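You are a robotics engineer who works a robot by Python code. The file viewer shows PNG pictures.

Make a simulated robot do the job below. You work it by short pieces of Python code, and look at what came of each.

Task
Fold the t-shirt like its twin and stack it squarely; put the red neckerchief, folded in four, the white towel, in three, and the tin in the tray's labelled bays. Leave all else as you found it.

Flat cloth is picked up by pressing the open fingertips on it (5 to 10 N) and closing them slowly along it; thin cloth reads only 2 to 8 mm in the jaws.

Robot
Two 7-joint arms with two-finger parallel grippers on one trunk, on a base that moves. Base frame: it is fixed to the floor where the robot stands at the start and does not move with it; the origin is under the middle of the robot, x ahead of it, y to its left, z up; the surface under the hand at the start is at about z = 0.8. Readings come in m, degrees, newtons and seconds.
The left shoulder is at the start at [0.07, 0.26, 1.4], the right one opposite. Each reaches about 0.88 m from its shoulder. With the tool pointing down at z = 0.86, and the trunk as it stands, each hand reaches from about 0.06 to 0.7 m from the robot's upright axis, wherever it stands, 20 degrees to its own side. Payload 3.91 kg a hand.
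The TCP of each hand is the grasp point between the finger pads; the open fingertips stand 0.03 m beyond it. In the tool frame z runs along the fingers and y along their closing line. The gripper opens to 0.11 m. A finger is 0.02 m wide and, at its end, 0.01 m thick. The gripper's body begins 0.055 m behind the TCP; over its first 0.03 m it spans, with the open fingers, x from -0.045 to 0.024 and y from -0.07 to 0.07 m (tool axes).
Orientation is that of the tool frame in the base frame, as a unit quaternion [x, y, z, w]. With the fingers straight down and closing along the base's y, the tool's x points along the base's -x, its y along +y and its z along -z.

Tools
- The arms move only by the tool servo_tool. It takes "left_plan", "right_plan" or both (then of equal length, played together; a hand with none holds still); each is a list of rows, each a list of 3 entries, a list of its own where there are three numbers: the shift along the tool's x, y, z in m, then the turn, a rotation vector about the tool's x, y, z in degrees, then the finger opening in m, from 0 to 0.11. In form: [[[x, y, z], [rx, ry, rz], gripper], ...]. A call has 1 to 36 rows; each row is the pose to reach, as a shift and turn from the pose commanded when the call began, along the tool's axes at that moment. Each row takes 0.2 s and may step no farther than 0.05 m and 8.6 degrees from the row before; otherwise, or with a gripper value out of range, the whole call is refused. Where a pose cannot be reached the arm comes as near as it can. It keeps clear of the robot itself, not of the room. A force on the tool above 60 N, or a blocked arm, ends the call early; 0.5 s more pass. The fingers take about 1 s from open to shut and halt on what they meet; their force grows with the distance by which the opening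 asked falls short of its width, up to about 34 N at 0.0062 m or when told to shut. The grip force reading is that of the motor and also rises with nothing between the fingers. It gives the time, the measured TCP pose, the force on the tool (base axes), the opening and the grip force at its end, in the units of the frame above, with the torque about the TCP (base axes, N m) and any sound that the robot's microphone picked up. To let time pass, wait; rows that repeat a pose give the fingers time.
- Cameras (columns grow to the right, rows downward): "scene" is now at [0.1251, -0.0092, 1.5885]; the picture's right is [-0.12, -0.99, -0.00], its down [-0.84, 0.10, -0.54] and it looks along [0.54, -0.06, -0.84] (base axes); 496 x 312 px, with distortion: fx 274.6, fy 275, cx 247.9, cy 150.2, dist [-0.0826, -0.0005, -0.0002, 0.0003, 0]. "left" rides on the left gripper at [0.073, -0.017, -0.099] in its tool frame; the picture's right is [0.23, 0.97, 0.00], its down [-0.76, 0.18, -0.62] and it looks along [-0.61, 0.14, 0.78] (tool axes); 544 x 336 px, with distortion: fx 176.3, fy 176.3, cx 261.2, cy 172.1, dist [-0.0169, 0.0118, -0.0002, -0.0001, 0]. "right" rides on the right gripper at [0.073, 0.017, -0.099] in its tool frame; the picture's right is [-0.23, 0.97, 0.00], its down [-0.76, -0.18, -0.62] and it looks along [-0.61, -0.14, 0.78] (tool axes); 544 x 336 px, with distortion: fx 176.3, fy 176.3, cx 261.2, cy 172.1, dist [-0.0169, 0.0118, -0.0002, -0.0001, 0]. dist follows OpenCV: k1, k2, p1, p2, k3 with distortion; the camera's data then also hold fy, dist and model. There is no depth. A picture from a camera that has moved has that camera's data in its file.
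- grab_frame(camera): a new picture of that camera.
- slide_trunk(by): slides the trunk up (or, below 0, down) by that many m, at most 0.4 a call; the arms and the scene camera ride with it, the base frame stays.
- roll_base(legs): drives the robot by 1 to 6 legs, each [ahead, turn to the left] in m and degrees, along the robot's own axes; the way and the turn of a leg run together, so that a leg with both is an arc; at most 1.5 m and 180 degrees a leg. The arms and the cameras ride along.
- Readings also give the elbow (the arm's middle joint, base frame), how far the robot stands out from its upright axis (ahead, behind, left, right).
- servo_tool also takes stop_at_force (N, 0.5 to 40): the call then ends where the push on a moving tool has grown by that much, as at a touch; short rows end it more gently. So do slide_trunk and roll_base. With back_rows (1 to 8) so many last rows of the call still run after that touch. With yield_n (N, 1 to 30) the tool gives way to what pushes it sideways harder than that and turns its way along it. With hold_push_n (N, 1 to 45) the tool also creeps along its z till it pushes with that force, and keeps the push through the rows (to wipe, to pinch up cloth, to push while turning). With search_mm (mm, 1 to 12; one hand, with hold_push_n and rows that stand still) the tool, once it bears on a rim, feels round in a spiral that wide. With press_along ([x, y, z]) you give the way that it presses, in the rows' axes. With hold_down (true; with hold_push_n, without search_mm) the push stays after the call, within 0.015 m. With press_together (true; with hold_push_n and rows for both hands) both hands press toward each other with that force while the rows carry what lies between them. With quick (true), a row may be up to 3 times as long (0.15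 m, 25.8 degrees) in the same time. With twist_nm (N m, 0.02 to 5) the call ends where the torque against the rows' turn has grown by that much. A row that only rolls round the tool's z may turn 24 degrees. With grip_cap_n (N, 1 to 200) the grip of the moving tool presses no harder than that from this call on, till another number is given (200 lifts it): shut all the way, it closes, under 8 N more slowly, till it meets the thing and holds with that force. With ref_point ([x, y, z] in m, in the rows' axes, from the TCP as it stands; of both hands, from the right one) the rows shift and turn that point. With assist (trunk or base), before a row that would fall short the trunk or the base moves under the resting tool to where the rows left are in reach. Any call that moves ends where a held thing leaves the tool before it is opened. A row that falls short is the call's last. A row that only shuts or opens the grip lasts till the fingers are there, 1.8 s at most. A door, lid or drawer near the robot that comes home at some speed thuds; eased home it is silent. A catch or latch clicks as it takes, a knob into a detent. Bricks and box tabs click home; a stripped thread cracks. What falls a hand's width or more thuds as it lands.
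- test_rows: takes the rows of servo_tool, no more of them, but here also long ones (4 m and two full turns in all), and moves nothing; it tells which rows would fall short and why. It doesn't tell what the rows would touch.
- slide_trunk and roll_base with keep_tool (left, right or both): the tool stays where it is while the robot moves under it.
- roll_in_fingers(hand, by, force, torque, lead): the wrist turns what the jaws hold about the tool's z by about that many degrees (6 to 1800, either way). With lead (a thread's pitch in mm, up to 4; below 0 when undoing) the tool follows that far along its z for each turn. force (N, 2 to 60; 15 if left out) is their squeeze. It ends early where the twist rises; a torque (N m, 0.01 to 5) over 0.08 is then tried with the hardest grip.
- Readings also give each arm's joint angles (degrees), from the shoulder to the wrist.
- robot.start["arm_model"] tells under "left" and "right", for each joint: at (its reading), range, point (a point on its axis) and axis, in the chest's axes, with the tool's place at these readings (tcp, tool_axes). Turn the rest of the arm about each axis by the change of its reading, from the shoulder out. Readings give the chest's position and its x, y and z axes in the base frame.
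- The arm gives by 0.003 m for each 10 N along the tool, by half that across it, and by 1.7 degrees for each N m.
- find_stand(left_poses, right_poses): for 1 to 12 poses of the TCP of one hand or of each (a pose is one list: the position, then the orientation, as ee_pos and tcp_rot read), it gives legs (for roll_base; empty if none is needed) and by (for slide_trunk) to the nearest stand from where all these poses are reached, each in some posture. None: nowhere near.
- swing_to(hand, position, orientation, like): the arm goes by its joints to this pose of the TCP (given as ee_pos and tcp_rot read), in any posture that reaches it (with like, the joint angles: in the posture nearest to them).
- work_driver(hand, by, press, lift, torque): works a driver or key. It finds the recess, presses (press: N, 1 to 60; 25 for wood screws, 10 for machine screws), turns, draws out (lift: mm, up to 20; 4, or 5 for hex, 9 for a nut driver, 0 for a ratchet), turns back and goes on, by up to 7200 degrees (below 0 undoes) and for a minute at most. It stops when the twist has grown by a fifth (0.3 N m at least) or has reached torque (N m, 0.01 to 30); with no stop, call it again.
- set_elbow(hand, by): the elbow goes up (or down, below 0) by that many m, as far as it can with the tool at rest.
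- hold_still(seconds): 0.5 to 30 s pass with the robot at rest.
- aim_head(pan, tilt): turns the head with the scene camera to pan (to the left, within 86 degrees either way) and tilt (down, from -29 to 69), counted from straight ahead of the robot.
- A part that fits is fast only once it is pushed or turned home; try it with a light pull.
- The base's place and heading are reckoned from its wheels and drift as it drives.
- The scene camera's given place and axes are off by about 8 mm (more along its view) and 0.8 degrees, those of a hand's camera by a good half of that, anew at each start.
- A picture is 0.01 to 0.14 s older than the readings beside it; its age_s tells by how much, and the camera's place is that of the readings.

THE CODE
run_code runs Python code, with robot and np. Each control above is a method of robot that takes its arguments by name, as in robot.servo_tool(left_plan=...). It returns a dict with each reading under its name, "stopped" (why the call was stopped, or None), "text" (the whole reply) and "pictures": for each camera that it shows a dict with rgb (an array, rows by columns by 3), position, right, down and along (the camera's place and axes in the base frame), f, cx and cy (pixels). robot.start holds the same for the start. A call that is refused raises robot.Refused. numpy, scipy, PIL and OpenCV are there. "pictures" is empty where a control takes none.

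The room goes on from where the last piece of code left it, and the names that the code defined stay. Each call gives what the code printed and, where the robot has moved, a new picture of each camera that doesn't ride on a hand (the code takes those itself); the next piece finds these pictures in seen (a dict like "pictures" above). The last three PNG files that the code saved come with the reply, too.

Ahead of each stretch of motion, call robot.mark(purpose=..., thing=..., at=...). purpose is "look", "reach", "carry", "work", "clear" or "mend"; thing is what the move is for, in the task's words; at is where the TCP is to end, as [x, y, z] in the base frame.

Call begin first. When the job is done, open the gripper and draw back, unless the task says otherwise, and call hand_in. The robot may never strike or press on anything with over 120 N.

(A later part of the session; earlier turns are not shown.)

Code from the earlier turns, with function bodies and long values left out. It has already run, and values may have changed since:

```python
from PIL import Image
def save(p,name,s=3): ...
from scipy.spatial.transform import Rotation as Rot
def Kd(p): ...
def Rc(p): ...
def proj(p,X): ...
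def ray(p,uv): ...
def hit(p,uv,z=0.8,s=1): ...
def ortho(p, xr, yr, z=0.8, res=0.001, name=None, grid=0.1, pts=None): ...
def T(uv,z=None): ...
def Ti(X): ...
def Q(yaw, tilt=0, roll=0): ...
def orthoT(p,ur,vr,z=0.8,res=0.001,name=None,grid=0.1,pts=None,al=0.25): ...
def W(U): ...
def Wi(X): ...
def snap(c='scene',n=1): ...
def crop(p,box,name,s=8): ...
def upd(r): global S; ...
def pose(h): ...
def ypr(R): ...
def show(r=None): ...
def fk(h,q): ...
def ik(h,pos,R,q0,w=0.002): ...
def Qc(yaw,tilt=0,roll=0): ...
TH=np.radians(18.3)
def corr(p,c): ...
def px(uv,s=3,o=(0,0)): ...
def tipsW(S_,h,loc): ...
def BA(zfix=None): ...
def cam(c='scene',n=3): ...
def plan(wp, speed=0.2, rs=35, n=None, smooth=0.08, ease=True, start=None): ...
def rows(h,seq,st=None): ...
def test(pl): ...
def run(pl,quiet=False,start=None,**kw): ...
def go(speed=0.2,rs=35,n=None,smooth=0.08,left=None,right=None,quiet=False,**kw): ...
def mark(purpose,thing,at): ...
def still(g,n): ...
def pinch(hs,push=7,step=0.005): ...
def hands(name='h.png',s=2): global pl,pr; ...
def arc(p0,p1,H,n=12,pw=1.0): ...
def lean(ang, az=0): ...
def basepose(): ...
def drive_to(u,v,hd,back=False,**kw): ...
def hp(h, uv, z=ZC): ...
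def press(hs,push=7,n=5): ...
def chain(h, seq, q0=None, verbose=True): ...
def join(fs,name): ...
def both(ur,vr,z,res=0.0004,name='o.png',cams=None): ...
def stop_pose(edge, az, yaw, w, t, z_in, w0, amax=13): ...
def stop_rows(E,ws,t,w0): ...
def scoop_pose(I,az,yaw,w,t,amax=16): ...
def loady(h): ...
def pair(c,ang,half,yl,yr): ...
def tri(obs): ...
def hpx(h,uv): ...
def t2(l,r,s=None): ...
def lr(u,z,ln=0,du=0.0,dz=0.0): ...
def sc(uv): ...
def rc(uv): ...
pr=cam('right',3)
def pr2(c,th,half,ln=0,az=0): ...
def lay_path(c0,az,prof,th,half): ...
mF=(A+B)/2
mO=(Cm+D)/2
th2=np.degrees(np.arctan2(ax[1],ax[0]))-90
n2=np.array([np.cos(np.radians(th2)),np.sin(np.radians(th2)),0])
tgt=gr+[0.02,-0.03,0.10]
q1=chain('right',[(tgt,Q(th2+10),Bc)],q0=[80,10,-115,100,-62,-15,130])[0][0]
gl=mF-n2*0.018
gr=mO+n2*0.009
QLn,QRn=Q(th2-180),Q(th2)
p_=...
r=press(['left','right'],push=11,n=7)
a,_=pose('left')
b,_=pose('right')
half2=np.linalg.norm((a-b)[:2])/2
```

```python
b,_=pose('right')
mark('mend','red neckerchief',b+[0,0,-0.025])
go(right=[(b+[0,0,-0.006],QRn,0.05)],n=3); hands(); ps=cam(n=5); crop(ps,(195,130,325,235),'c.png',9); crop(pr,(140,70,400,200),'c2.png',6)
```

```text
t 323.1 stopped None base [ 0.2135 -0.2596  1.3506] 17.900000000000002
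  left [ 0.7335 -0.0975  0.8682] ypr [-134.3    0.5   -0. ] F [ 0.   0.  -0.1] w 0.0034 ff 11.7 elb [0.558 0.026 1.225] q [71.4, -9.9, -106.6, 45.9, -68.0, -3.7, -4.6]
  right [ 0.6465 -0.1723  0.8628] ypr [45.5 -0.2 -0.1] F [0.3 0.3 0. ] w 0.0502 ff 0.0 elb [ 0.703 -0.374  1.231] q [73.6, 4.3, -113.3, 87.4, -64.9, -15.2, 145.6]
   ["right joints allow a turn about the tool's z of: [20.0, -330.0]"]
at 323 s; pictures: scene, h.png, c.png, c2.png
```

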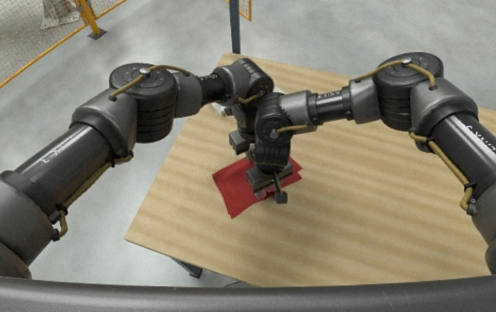

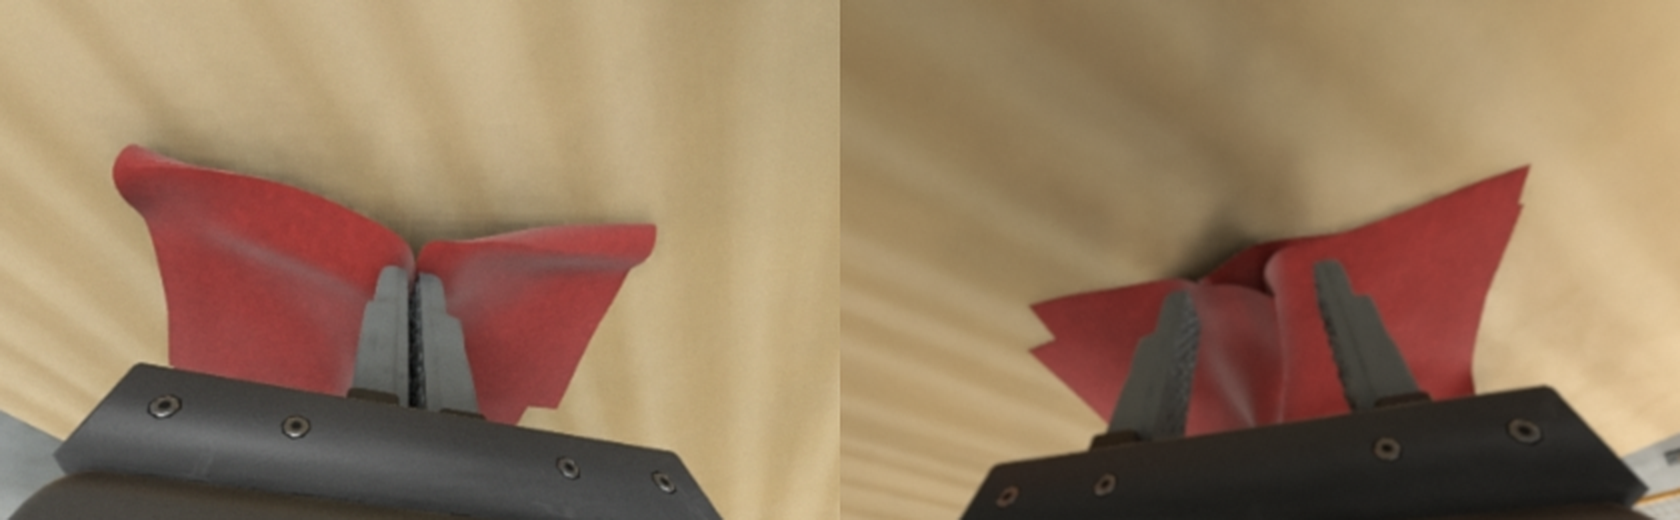

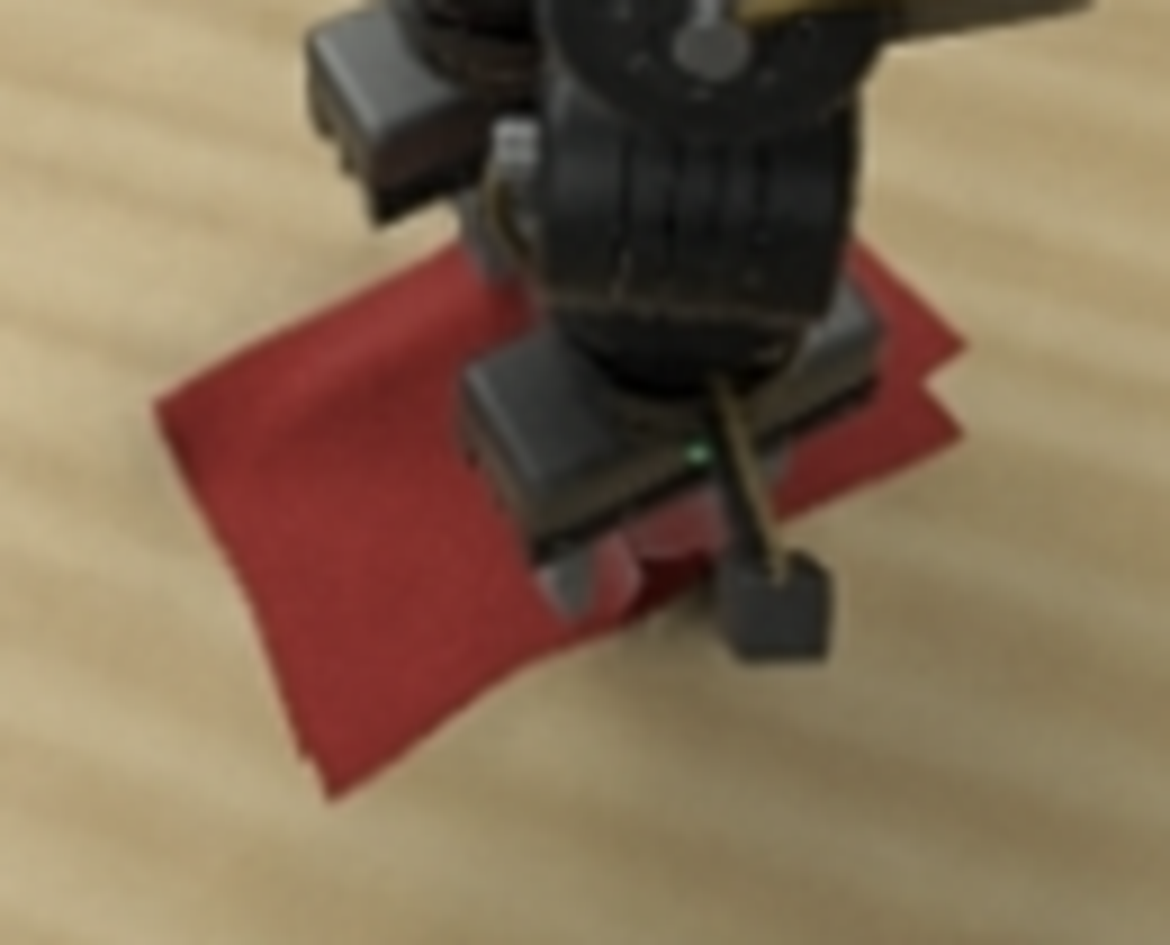

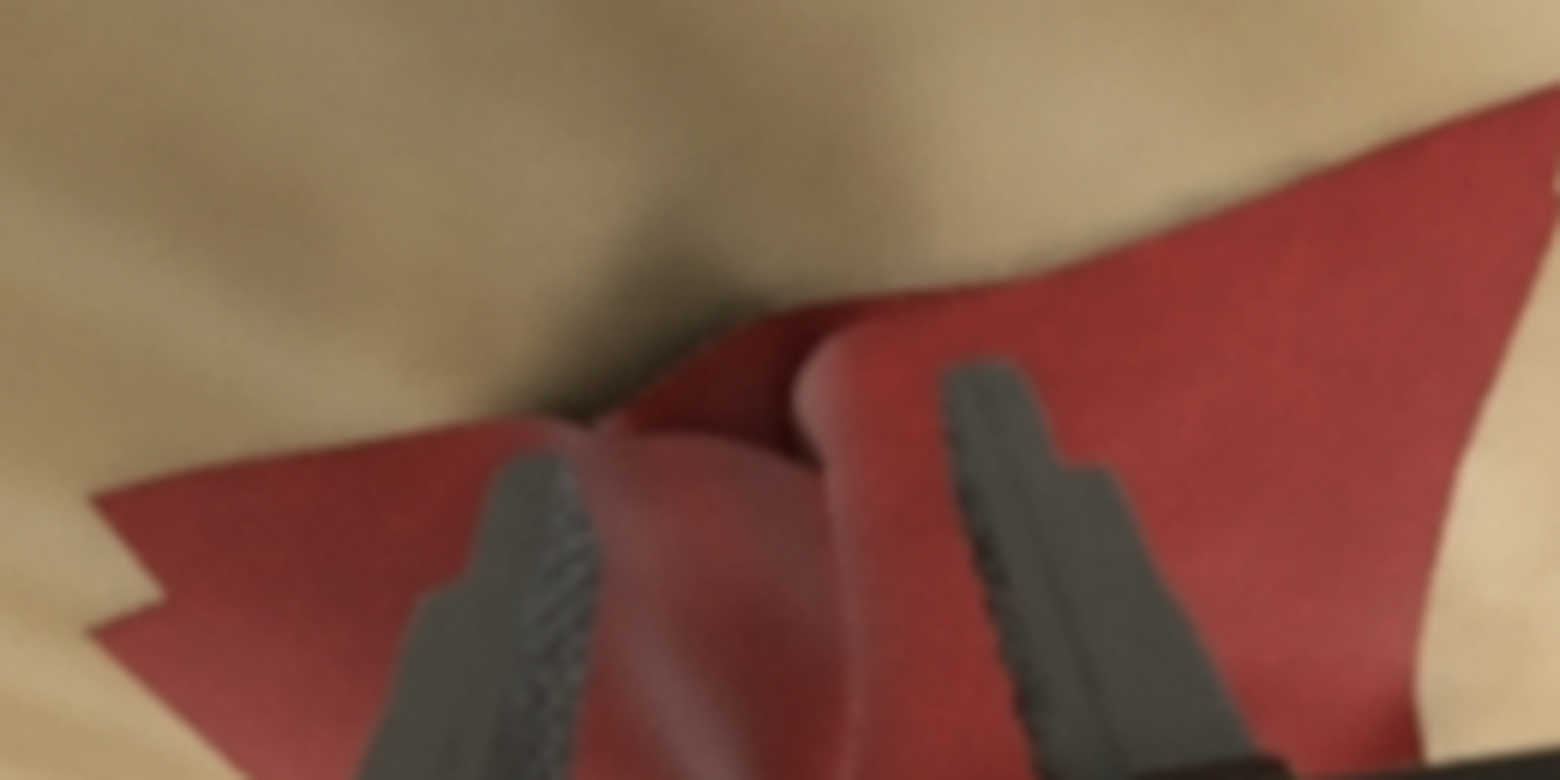

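```python
import inspect
show()
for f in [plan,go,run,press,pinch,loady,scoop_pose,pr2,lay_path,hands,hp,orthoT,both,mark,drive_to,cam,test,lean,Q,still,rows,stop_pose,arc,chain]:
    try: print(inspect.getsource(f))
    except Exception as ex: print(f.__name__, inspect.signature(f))
hands('h.png')
ps=cam('scene',3); save(ps,'s.png',3)
```

```text
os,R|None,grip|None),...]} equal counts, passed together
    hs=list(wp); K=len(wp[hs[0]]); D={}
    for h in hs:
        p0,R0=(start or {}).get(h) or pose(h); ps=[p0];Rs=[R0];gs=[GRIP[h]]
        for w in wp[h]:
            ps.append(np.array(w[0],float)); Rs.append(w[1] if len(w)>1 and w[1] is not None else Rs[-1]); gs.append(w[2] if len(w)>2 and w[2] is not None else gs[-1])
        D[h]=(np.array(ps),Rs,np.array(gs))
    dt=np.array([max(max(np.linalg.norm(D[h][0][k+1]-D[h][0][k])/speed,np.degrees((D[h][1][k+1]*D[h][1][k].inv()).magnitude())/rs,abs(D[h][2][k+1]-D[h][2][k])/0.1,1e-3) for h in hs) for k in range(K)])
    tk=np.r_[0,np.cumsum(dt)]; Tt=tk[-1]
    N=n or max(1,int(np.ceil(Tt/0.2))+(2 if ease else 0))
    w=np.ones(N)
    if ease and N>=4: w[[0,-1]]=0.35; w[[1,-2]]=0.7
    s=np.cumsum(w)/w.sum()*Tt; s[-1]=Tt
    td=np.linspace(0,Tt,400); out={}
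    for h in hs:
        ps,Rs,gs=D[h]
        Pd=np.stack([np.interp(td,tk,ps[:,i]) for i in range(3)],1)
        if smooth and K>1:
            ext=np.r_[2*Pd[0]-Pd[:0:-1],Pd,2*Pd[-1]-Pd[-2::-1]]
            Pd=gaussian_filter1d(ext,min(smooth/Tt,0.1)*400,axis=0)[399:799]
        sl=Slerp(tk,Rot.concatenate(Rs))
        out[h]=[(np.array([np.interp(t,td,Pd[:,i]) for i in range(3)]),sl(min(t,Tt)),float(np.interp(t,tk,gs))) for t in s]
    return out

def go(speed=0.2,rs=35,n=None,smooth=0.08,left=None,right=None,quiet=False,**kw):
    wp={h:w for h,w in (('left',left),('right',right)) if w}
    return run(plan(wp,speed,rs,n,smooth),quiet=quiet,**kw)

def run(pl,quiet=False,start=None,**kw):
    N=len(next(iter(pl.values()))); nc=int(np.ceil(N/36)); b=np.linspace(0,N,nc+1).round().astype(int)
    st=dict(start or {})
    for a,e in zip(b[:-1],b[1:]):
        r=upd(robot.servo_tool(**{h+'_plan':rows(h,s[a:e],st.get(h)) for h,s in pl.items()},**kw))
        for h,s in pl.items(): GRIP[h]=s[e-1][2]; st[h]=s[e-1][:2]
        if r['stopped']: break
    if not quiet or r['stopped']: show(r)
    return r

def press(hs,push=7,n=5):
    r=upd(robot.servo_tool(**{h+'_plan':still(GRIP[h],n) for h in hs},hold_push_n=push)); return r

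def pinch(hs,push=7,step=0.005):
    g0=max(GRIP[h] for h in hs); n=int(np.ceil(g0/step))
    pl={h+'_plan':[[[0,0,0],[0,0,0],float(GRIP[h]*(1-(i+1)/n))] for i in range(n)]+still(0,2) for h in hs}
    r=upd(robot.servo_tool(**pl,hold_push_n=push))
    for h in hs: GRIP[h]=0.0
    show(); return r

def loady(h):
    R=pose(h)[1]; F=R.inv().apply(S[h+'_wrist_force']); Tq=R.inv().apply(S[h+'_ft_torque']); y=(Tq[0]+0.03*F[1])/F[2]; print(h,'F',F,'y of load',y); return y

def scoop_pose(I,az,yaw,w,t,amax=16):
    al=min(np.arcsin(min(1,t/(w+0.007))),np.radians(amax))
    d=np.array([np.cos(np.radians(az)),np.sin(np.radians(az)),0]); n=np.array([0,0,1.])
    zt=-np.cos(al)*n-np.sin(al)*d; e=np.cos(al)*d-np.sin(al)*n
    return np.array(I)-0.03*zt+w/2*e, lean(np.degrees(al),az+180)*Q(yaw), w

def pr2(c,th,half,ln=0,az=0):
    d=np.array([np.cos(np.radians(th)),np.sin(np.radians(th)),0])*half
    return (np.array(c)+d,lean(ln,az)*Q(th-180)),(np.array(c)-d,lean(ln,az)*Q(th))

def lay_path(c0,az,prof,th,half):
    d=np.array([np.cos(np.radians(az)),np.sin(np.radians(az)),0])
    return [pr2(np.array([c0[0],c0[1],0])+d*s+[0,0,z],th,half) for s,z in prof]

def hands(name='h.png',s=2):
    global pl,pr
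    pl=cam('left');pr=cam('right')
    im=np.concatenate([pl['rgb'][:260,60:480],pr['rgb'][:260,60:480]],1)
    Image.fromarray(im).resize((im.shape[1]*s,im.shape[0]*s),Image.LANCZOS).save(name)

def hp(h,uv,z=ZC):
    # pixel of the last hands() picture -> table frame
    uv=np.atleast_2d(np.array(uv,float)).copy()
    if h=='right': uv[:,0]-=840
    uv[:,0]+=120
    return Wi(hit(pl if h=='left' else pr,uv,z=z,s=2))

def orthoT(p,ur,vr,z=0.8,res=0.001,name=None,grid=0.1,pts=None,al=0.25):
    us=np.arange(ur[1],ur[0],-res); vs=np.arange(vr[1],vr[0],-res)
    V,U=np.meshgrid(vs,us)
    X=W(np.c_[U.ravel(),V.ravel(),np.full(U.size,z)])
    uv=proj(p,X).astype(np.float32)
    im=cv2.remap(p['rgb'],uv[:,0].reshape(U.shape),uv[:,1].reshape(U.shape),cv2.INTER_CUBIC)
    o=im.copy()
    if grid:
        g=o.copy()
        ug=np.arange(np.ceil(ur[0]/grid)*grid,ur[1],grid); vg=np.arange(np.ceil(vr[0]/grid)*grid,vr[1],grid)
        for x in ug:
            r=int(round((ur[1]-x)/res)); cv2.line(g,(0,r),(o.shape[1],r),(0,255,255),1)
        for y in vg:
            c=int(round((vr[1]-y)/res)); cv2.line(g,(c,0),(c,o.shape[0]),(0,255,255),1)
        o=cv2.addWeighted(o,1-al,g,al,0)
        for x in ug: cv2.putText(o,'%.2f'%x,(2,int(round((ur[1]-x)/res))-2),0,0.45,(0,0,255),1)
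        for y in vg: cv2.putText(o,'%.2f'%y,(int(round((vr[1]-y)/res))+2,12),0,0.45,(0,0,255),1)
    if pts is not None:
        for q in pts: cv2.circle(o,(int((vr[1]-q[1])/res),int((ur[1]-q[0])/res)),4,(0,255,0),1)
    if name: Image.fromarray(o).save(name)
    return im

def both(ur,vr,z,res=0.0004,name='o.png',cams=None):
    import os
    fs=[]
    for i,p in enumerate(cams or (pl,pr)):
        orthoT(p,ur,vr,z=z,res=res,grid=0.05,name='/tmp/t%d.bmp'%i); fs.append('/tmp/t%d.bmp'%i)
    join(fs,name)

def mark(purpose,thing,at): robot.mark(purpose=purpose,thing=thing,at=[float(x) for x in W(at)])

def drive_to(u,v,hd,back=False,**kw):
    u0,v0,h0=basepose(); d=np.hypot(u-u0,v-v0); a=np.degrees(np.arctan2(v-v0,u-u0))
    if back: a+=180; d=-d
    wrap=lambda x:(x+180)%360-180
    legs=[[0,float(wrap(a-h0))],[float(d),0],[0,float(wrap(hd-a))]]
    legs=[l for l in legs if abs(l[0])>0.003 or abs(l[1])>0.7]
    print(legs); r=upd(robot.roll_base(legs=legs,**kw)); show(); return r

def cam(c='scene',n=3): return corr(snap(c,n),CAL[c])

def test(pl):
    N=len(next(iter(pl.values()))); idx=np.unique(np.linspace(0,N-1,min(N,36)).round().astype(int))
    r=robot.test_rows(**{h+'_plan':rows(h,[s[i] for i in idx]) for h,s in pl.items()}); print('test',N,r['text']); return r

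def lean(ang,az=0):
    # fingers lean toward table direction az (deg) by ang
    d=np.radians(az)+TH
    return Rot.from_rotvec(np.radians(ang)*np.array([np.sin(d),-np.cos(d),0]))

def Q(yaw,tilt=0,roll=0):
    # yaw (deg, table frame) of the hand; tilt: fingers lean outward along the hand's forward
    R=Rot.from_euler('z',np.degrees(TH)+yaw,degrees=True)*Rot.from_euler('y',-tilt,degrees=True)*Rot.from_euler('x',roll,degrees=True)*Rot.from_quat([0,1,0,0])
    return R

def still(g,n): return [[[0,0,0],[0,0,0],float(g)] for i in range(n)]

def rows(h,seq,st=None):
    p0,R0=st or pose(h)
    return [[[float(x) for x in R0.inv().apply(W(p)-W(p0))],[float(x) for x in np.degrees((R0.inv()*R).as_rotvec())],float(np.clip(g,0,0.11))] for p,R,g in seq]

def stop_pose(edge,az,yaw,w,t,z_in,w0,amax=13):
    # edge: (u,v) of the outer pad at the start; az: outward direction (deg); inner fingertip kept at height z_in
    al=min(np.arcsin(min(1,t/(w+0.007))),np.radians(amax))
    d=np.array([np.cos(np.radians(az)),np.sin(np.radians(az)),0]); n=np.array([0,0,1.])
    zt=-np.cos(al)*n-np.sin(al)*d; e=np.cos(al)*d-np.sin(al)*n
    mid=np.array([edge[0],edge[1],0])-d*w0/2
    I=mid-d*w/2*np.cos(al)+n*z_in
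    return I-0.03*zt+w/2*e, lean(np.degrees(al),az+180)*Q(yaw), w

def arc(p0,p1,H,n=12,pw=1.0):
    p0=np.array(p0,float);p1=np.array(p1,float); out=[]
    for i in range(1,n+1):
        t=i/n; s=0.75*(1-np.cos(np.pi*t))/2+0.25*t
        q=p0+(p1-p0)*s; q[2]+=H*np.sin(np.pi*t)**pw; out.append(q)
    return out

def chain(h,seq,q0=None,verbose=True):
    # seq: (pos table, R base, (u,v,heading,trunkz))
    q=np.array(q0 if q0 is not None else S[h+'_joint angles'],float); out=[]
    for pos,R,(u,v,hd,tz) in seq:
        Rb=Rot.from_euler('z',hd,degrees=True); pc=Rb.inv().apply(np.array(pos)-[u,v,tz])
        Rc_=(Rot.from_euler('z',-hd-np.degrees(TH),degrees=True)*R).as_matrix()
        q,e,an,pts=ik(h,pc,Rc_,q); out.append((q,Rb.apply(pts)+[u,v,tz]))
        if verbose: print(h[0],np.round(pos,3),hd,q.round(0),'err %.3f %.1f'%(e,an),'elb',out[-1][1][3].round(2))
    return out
at 323 s; pictures: h.png, s.png
```

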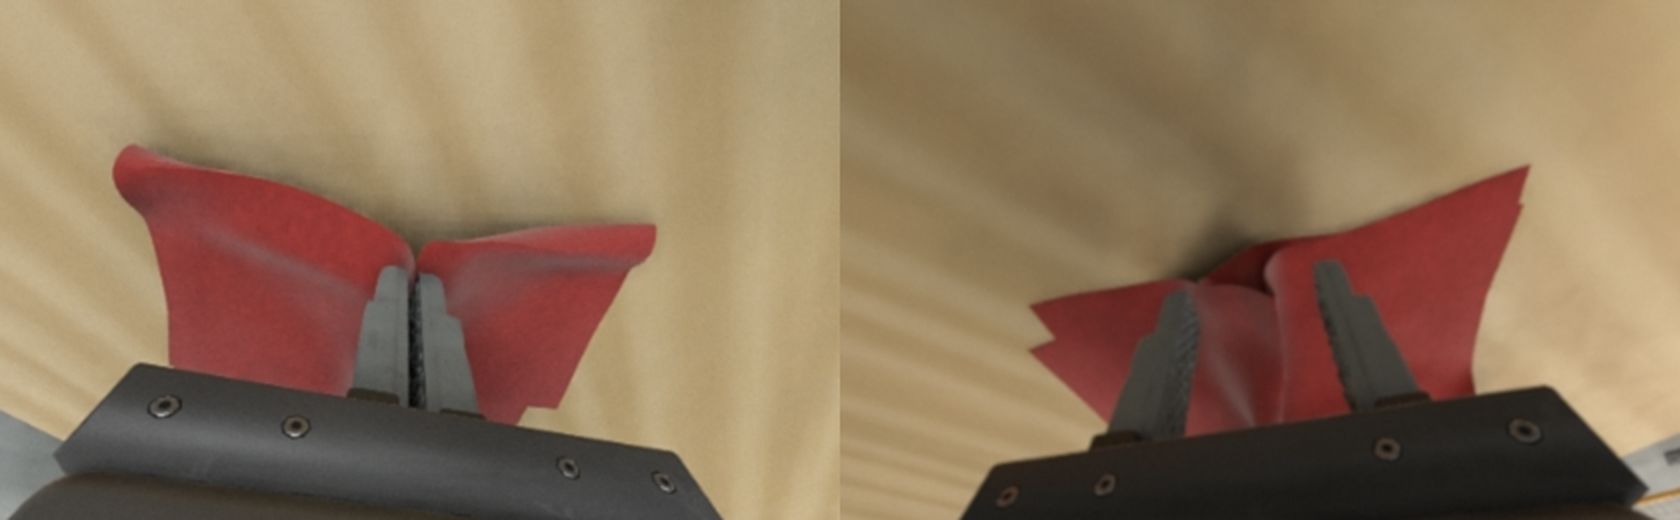

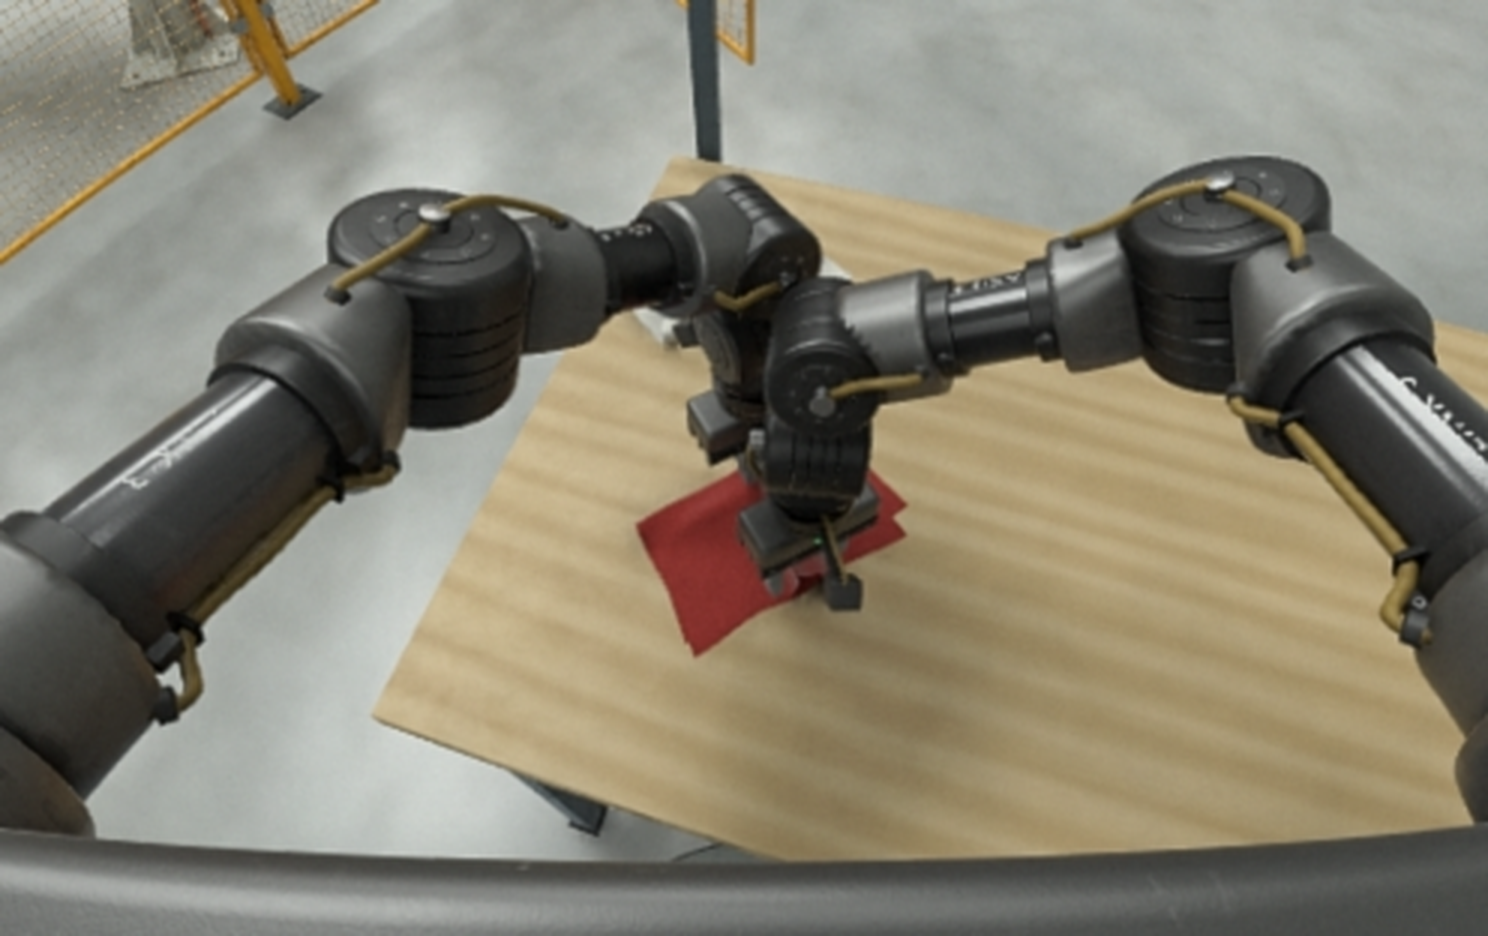

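```python
show()
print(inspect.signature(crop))
pr=cam('right',6); ps=cam('scene',6)
im=pr['rgb'][70:220,140:420].astype(float); im=(np.clip(im/170,0,1)**0.75*255).astype(np.uint8)
Image.fromarray(im).resize((280*6,150*6),Image.BICUBIC).save('a.png')
im=ps['rgb'][145:230,205:315].astype(float); im=(np.clip(im/200,0,1)**0.75*255).astype(np.uint8)
Image.fromarray(im).resize((110*12,85*12),Image.BICUBIC).save('b.png')
```

```text
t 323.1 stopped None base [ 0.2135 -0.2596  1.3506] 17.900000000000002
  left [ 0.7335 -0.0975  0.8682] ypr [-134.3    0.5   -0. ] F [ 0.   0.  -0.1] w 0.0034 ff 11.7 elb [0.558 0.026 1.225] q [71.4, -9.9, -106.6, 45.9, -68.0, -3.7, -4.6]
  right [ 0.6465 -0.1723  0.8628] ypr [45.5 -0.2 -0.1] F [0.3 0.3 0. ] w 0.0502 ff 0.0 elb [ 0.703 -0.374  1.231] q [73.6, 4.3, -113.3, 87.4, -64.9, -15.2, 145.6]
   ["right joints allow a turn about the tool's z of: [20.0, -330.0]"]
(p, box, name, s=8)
at 323 s; pictures: a.png, b.png
```

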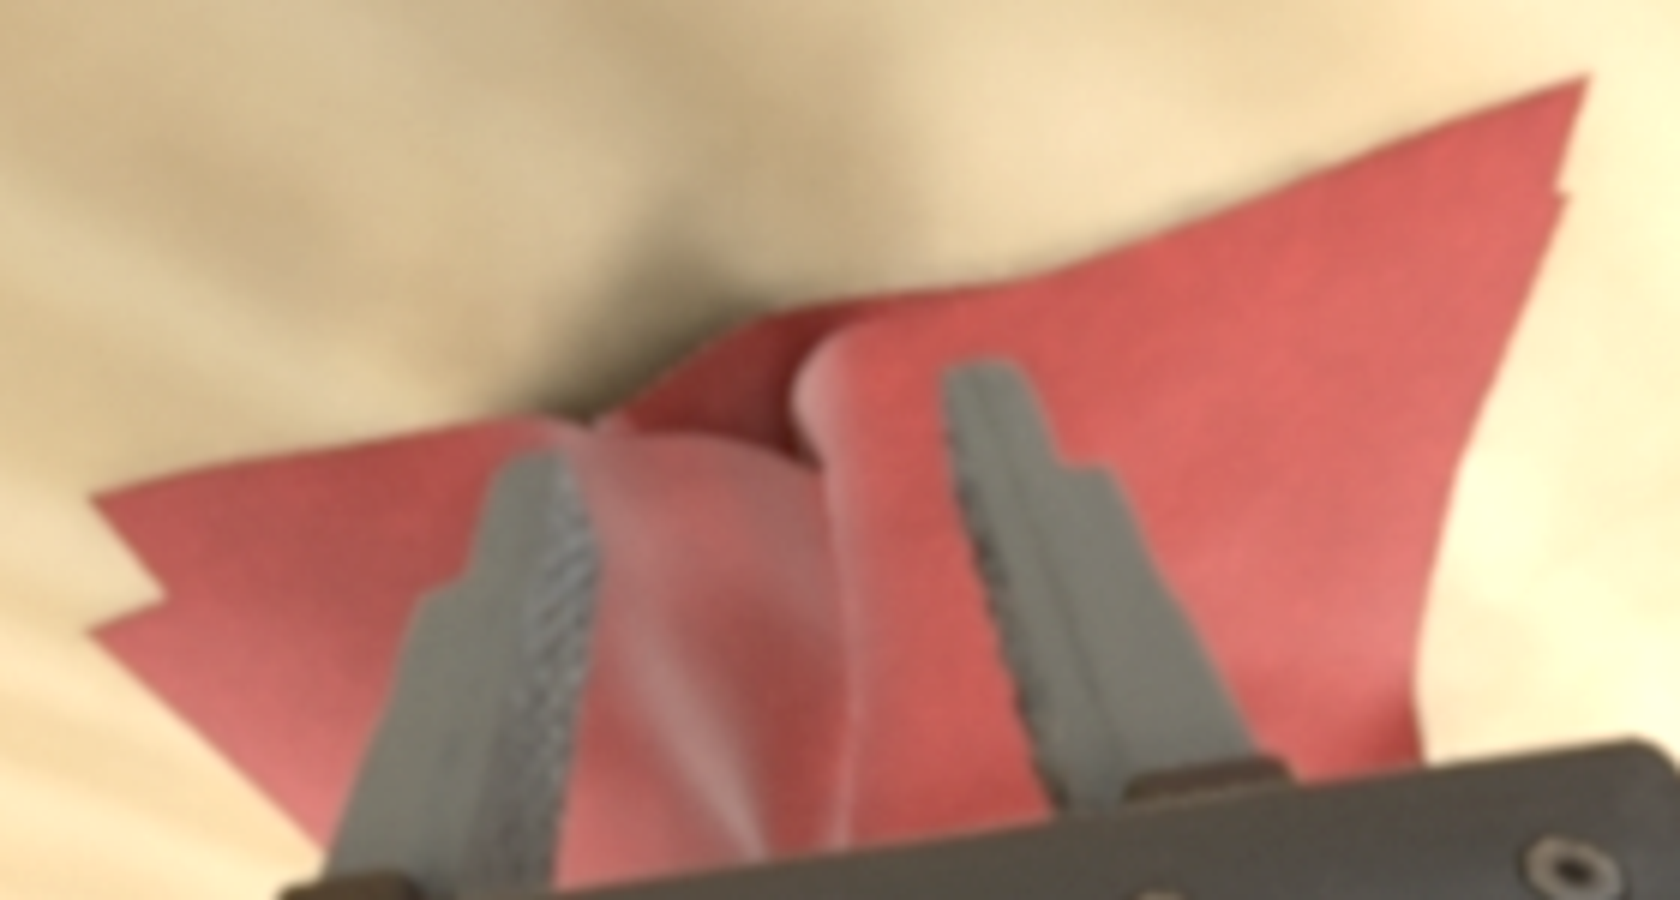

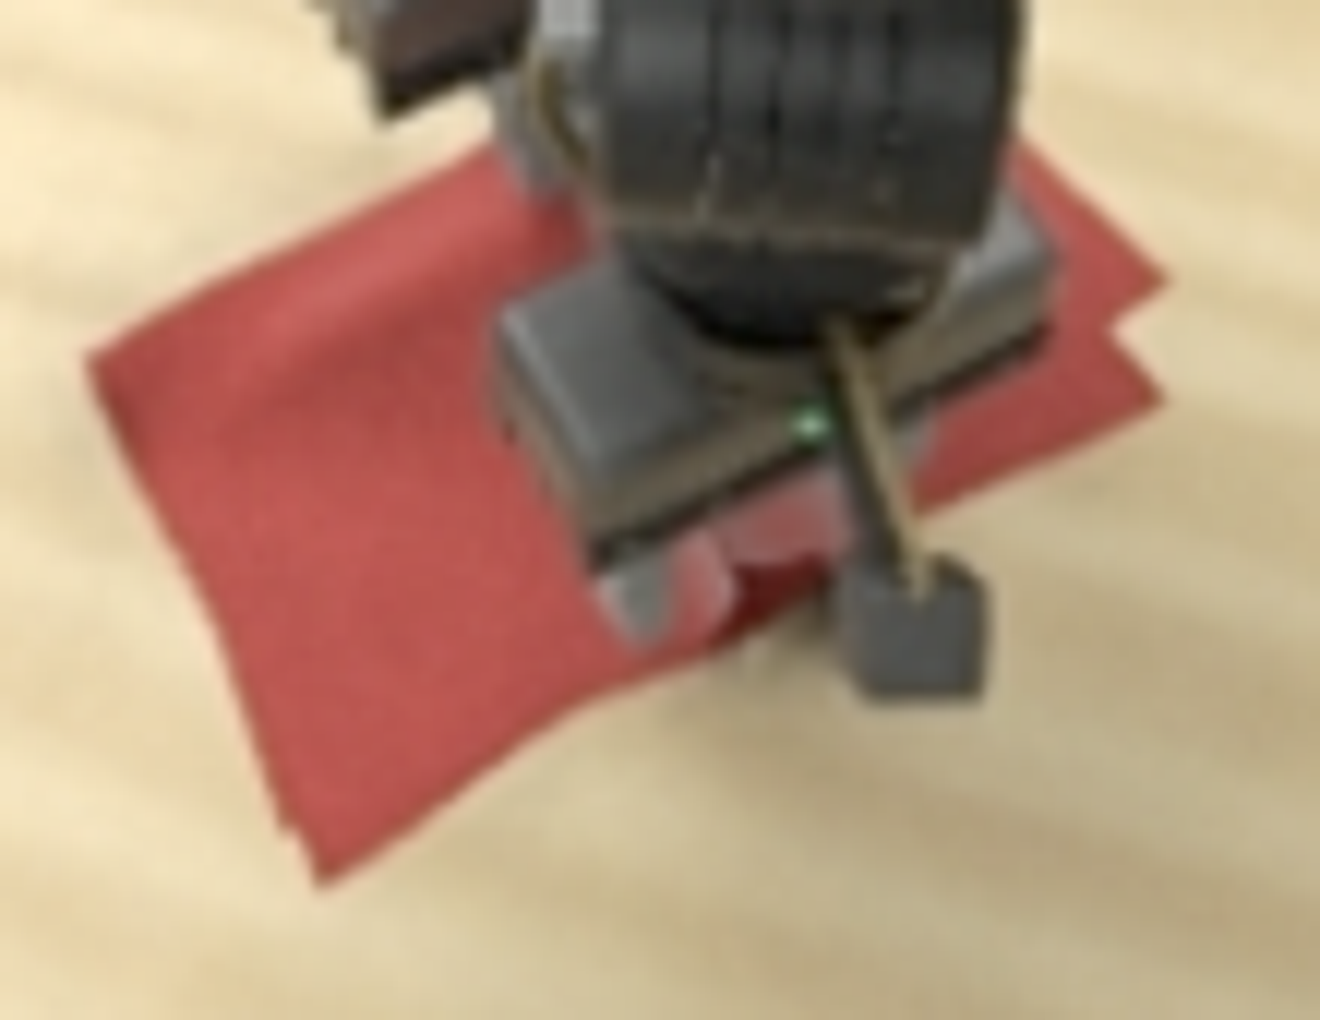

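```python
def ap(uv,z=0.802): 
    uv=np.array(uv,float); return Wi(hit(pr,(uv+0.5)/6-0.5+[140,70],z=z,s=1))
def bp(uv,z=0.802): 
    uv=np.array(uv,float); return Wi(hit(ps,(uv+0.5)/12-0.5+[205,145],z=z,s=1))
es=np.array([np.cos(np.radians(135.5)),np.sin(np.radians(135.5)),0]); et=np.array([np.cos(np.radians(45.5)),np.sin(np.radians(45.5)),0])
O=pose('right')[0].copy(); O[2]=0
def st(X): X=np.atleast_2d(X)-O; return np.c_[X@es,X@et,X[:,2]].round(3)
print('right cam'); print(st(ap([(88,497),(530,413),(1040,275),(1590,72),(85,633),(165,598),(620,410),(770,313),(880,303),(1570,195),(325,845),(1420,680)])))
print('scene'); print(st(bp([(1165,400),(1170,280),(1110,330),(320,890),(280,828),(85,360),(715,650),(840,590)])))
print('left tcp',st(pose('left')[0]))
print('left cam',st(hp('left',[(115,165),(130,145),(655,225),(655,250),(555,407),(525,408),(168,360)],0.803)))
def ta(a,b): 
    return tri([(pr,(np.array(a)+0.5)/6-0.5+[140,70]),(ps,(np.array(b)+0.5)/12-0.5+[205,145])])
for a_,b_ in [((88,497),(1165,400)),((85,633),(1170,280)),((1590,72),(320,890)),((1570,195),(280,828)),((795,400),(732,585)),((820,470),(728,562))]:
    X=ta(a_,b_); print(X if isinstance(X,tuple) else '', st(Wi(X[0] if isinstance(X,tuple) else X)))
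```

```text
right cam
[[-0.121 -0.004  0.802]
 [-0.039 -0.002  0.802]
 [ 0.044 -0.007  0.802]
 [ 0.117 -0.018  0.802]
 [-0.14   0.023  0.802]
 [-0.12   0.019  0.802]
 [-0.025  0.001  0.802]
 [ 0.003 -0.01   0.802]
 [ 0.019 -0.008  0.802]
 [ 0.119 -0.001  0.802]
 [-0.124  0.092  0.802]
 [ 0.114  0.094  0.802]]
scene
[[-0.12  -0.003  0.802]
 [-0.14   0.025  0.802]
 [-0.119  0.02   0.802]
 [ 0.122 -0.017  0.802]
 [ 0.124  0.001  0.802]
 [ 0.115  0.134  0.802]
 [ 0.012 -0.008  0.802]
 [-0.022 -0.009  0.802]]
left tcp [[-0.01   0.114  0.868]]
left cam [[ 0.122  0.125  0.803]
 [ 0.114  0.134  0.803]
 [-0.117  0.157  0.803]
 [-0.125  0.146  0.803]
 [-0.135  0.031  0.803]
 [-0.116  0.025  0.803]
 [ 0.12   0.011  0.803]]
(array([ 0.7288, -0.2591,  0.8034]), [0.0007, 0.0007]) [[-0.18  -0.222  0.803]]
(array([ 0.7643, -0.2535,  0.8006]), [0.0008, 0.0008]) [[-0.209 -0.202  0.801]]
(array([ 0.549 , -0.0979,  0.7954]), [0.0004, 0.0004]) [[ 0.053 -0.157  0.795]]
(array([ 0.5603, -0.0839,  0.7951]), [0.0006, 0.0006]) [[ 0.049 -0.139  0.795]]
(array([ 0.644 , -0.1695,  0.8133]), [0.0006, 0.0006]) [[-0.064 -0.179  0.813]]
(array([ 0.6404, -0.1686,  0.8365]), [0.0004, 0.0004]) [[-0.061 -0.18   0.836]]
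at 323 s; pictures: none, as the robot has not moved
```

```python
Rr=lean(9,45.5)*Q(45.5)
zt=Rot.from_euler('z',-TH).apply(Rr.apply([0,0,1])); print(zt)
tip=O+es*(-0.008)+et*0.015+[0,0,0.8055]
P1=tip-0.03*zt
print(P1)
p=plan({'right':[(P1+[0,0,0.027],Rr,0.082),(P1,Rr,0.082)]},speed=0.06)
r=test(p)
if 'every row' in r['text']:
    mark('mend','red neckerchief',P1)
    run(p)
    hands('h.png')
    im=pr['rgb'][70:220,140:420].astype(float); im=(np.clip(im/170,0,1)**0.75*255).astype(np.uint8)
    Image.fromarray(im).resize((280*6,150*6),Image.BICUBIC).save('a.png')
```

```text
[ 0.1096  0.1116 -0.9877]
[ 0.6594 -0.1706  0.8351]
test 6 every row is in reach
t 324.8 stopped None base [ 0.2135 -0.2592  1.3498] 17.900000000000002
  left [ 0.7334 -0.0974  0.8681] ypr [-134.3    0.6   -0.1] F [-0.  -0.1  0. ] w 0.0034 ff 11.9 elb [0.558 0.027 1.225] q [71.5, -9.9, -106.6, 46.1, -68.1, -3.7, -4.5]
  right [ 0.6598 -0.1702  0.8356] ypr [45.4  9.1  0.3] F [0.3 0.5 0.1] w 0.0821 ff 0.1 elb [ 0.702 -0.397  1.212] q [70.7, 7.5, -115.8, 88.9, -55.0, -25.7, 141.2]
   ["right joints allow a turn about the tool's z of: [50.0, -330.0]"]
at 325 s; pictures: scene, h.png, a.png
```

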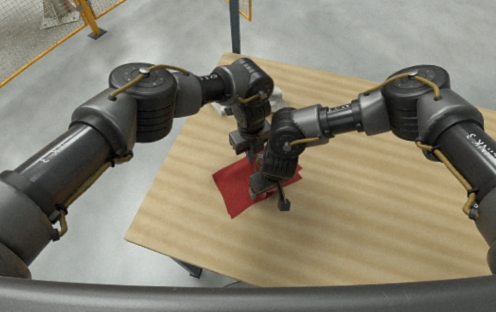

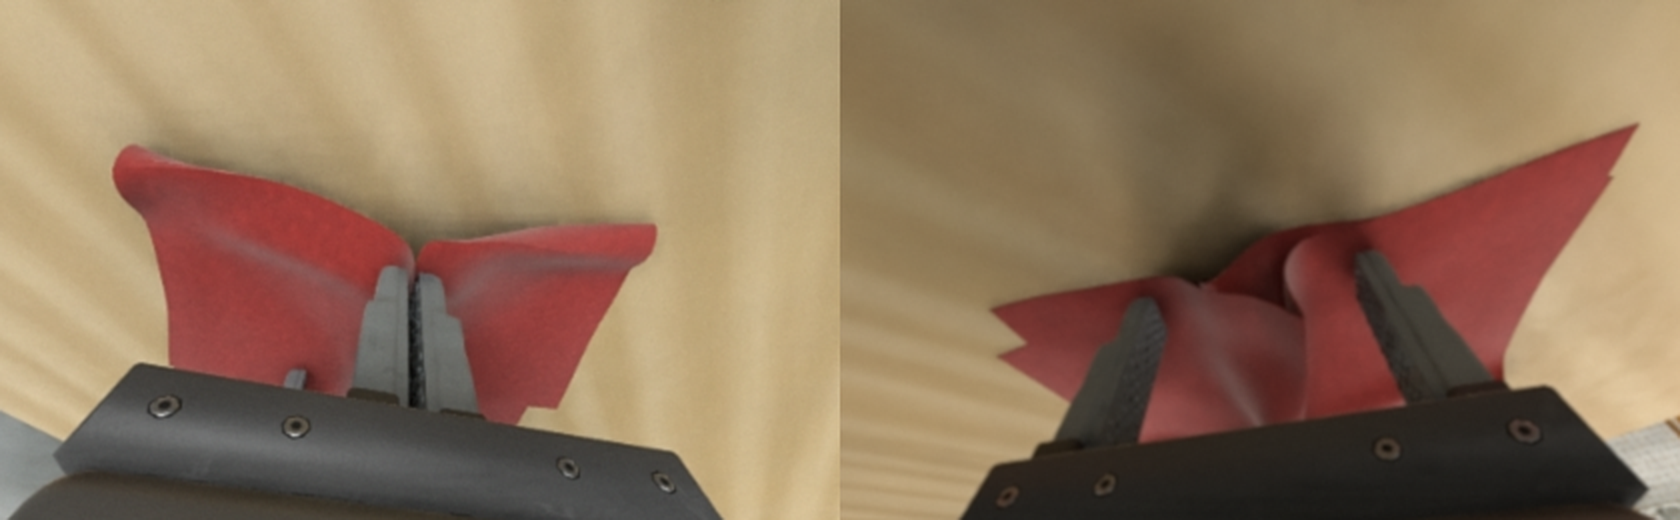

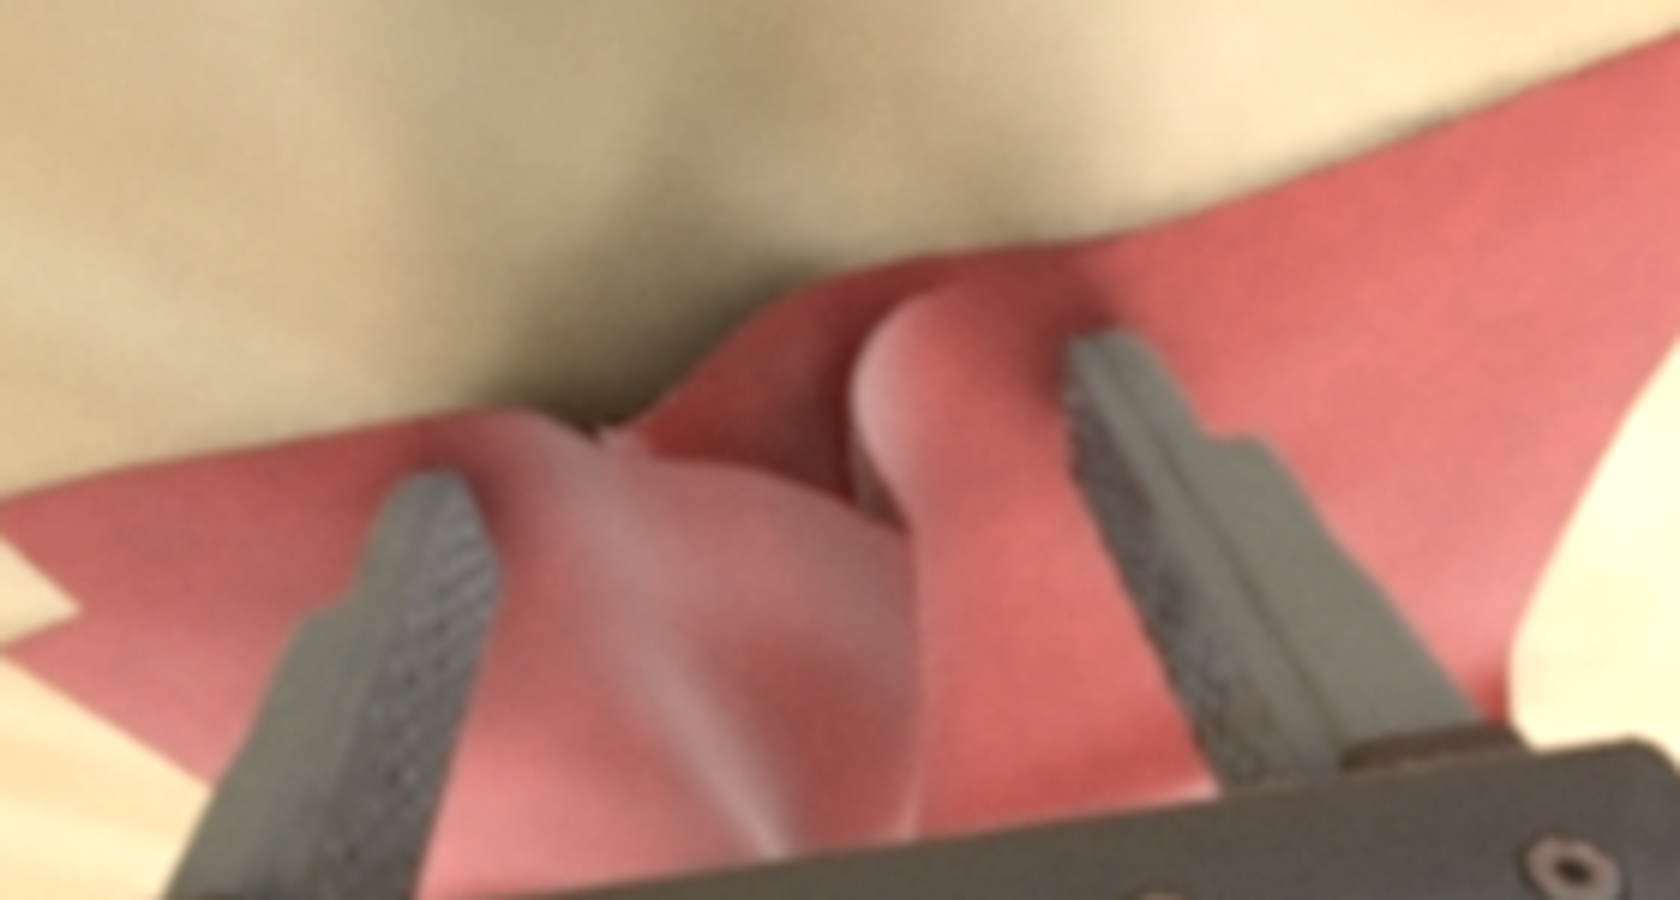

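```python
P2=P1+[0,0,-0.0018]
mark('reach','red neckerchief',P2)
seq=[(P1+(P2-P1)*min(1,(i+1)/2),Rr,0.082-0.006*(i+1)) for i in range(9)]
run({'right':seq})
def rz(name='a.png'):
    global pr
    pr=cam('right',4)
    im=pr['rgb'][70:220,140:420].astype(float); im=(np.clip(im/170,0,1)**0.75*255).astype(np.uint8)
    Image.fromarray(im).resize((280*6,150*6),Image.BICUBIC).save(name)
rz()
```

```text
t 329.4 stopped None base [ 0.2134 -0.2595  1.3497] 17.900000000000002
  left [ 0.7333 -0.0976  0.8681] ypr [-134.3    0.6   -0.1] F [-0.1 -0.1  0.1] w 0.0032 ff 11.7 elb [0.558 0.027 1.225] q [71.5, -9.9, -106.6, 46.1, -68.1, -3.7, -4.5]
  right [ 0.6594 -0.1711  0.8332] ypr [45.9  9.   0.3] F [0.3 0.4 0.4] w 0.0273 ff 0.6 elb [ 0.702 -0.398  1.21 ] q [70.5, 7.5, -115.8, 88.5, -54.8, -25.5, 140.4]
   ["right joints allow a turn about the tool's z of: [50.0, -330.0]"]
at 329 s; pictures: scene, a.png
```

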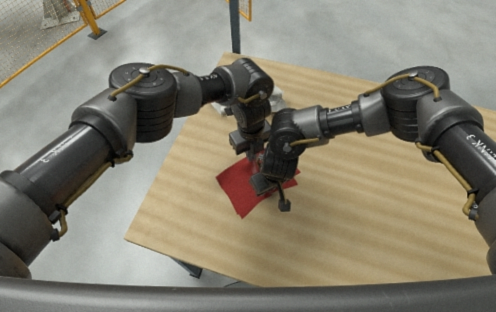

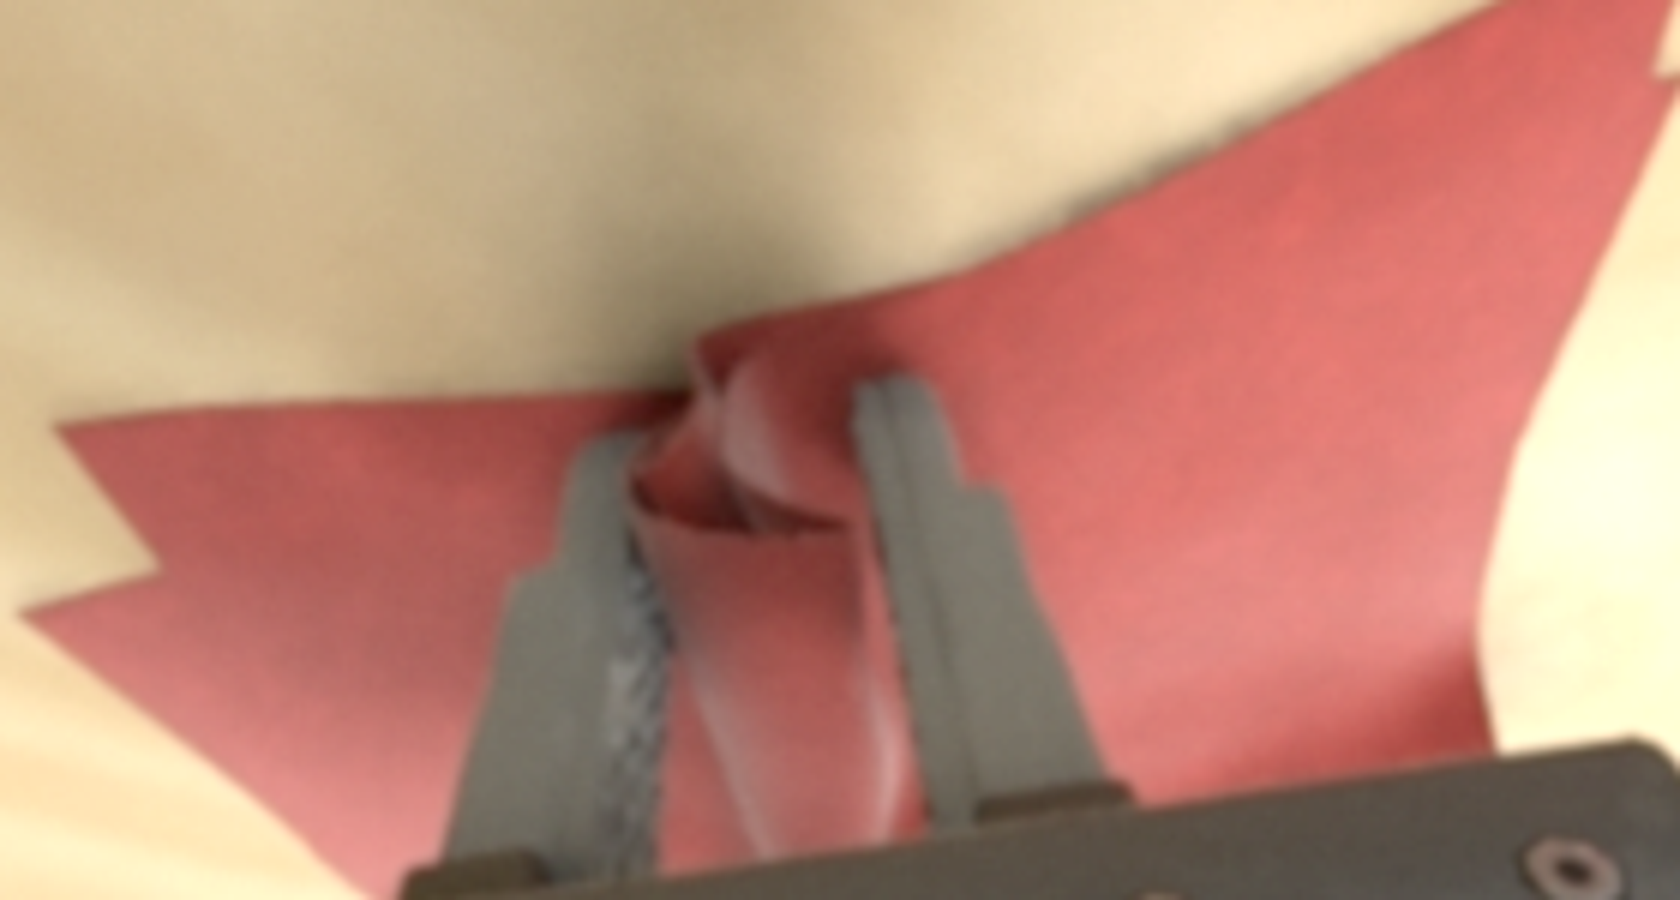

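```python
print('before',st(ap([(55,427),(18,612),(1680,75)])))
seq=[(P2,Rr,g) for g in (0.021,0.014,0.007,0,0)]
run({'right':seq})
rz(); hands('h.png')
ps=cam('scene',5)
orthoT(ps,(0.5,0.95),(-0.35,0.1),z=0.802,res=0.0005,name='o.png',grid=0.05)
```

```text
before [[-0.098 -0.015  0.802]
 [-0.126  0.014  0.802]
 [ 0.096 -0.014  0.802]]
t 331.3 stopped None base [ 0.2135 -0.2595  1.3497] 17.900000000000002
  left [ 0.7333 -0.0976  0.8681] ypr [-134.3    0.6   -0.1] F [0.  0.  0.3] w 0.0032 ff 12.3 elb [0.558 0.027 1.225] q [71.5, -9.9, -106.6, 46.1, -68.1, -3.7, -4.5]
  right [ 0.6596 -0.1705  0.8332] ypr [45.3  8.9 -0.2] F [0.3 0.2 0.1] w 0.0032 ff 25.3 elb [ 0.701 -0.395  1.21 ] q [70.4, 7.1, -115.7, 88.3, -55.5, -25.9, 141.3]
   ["right joints allow a turn about the tool's z of: [50.0, -330.0]"]
at 331 s; pictures: scene, a.png, h.png, o.png
```

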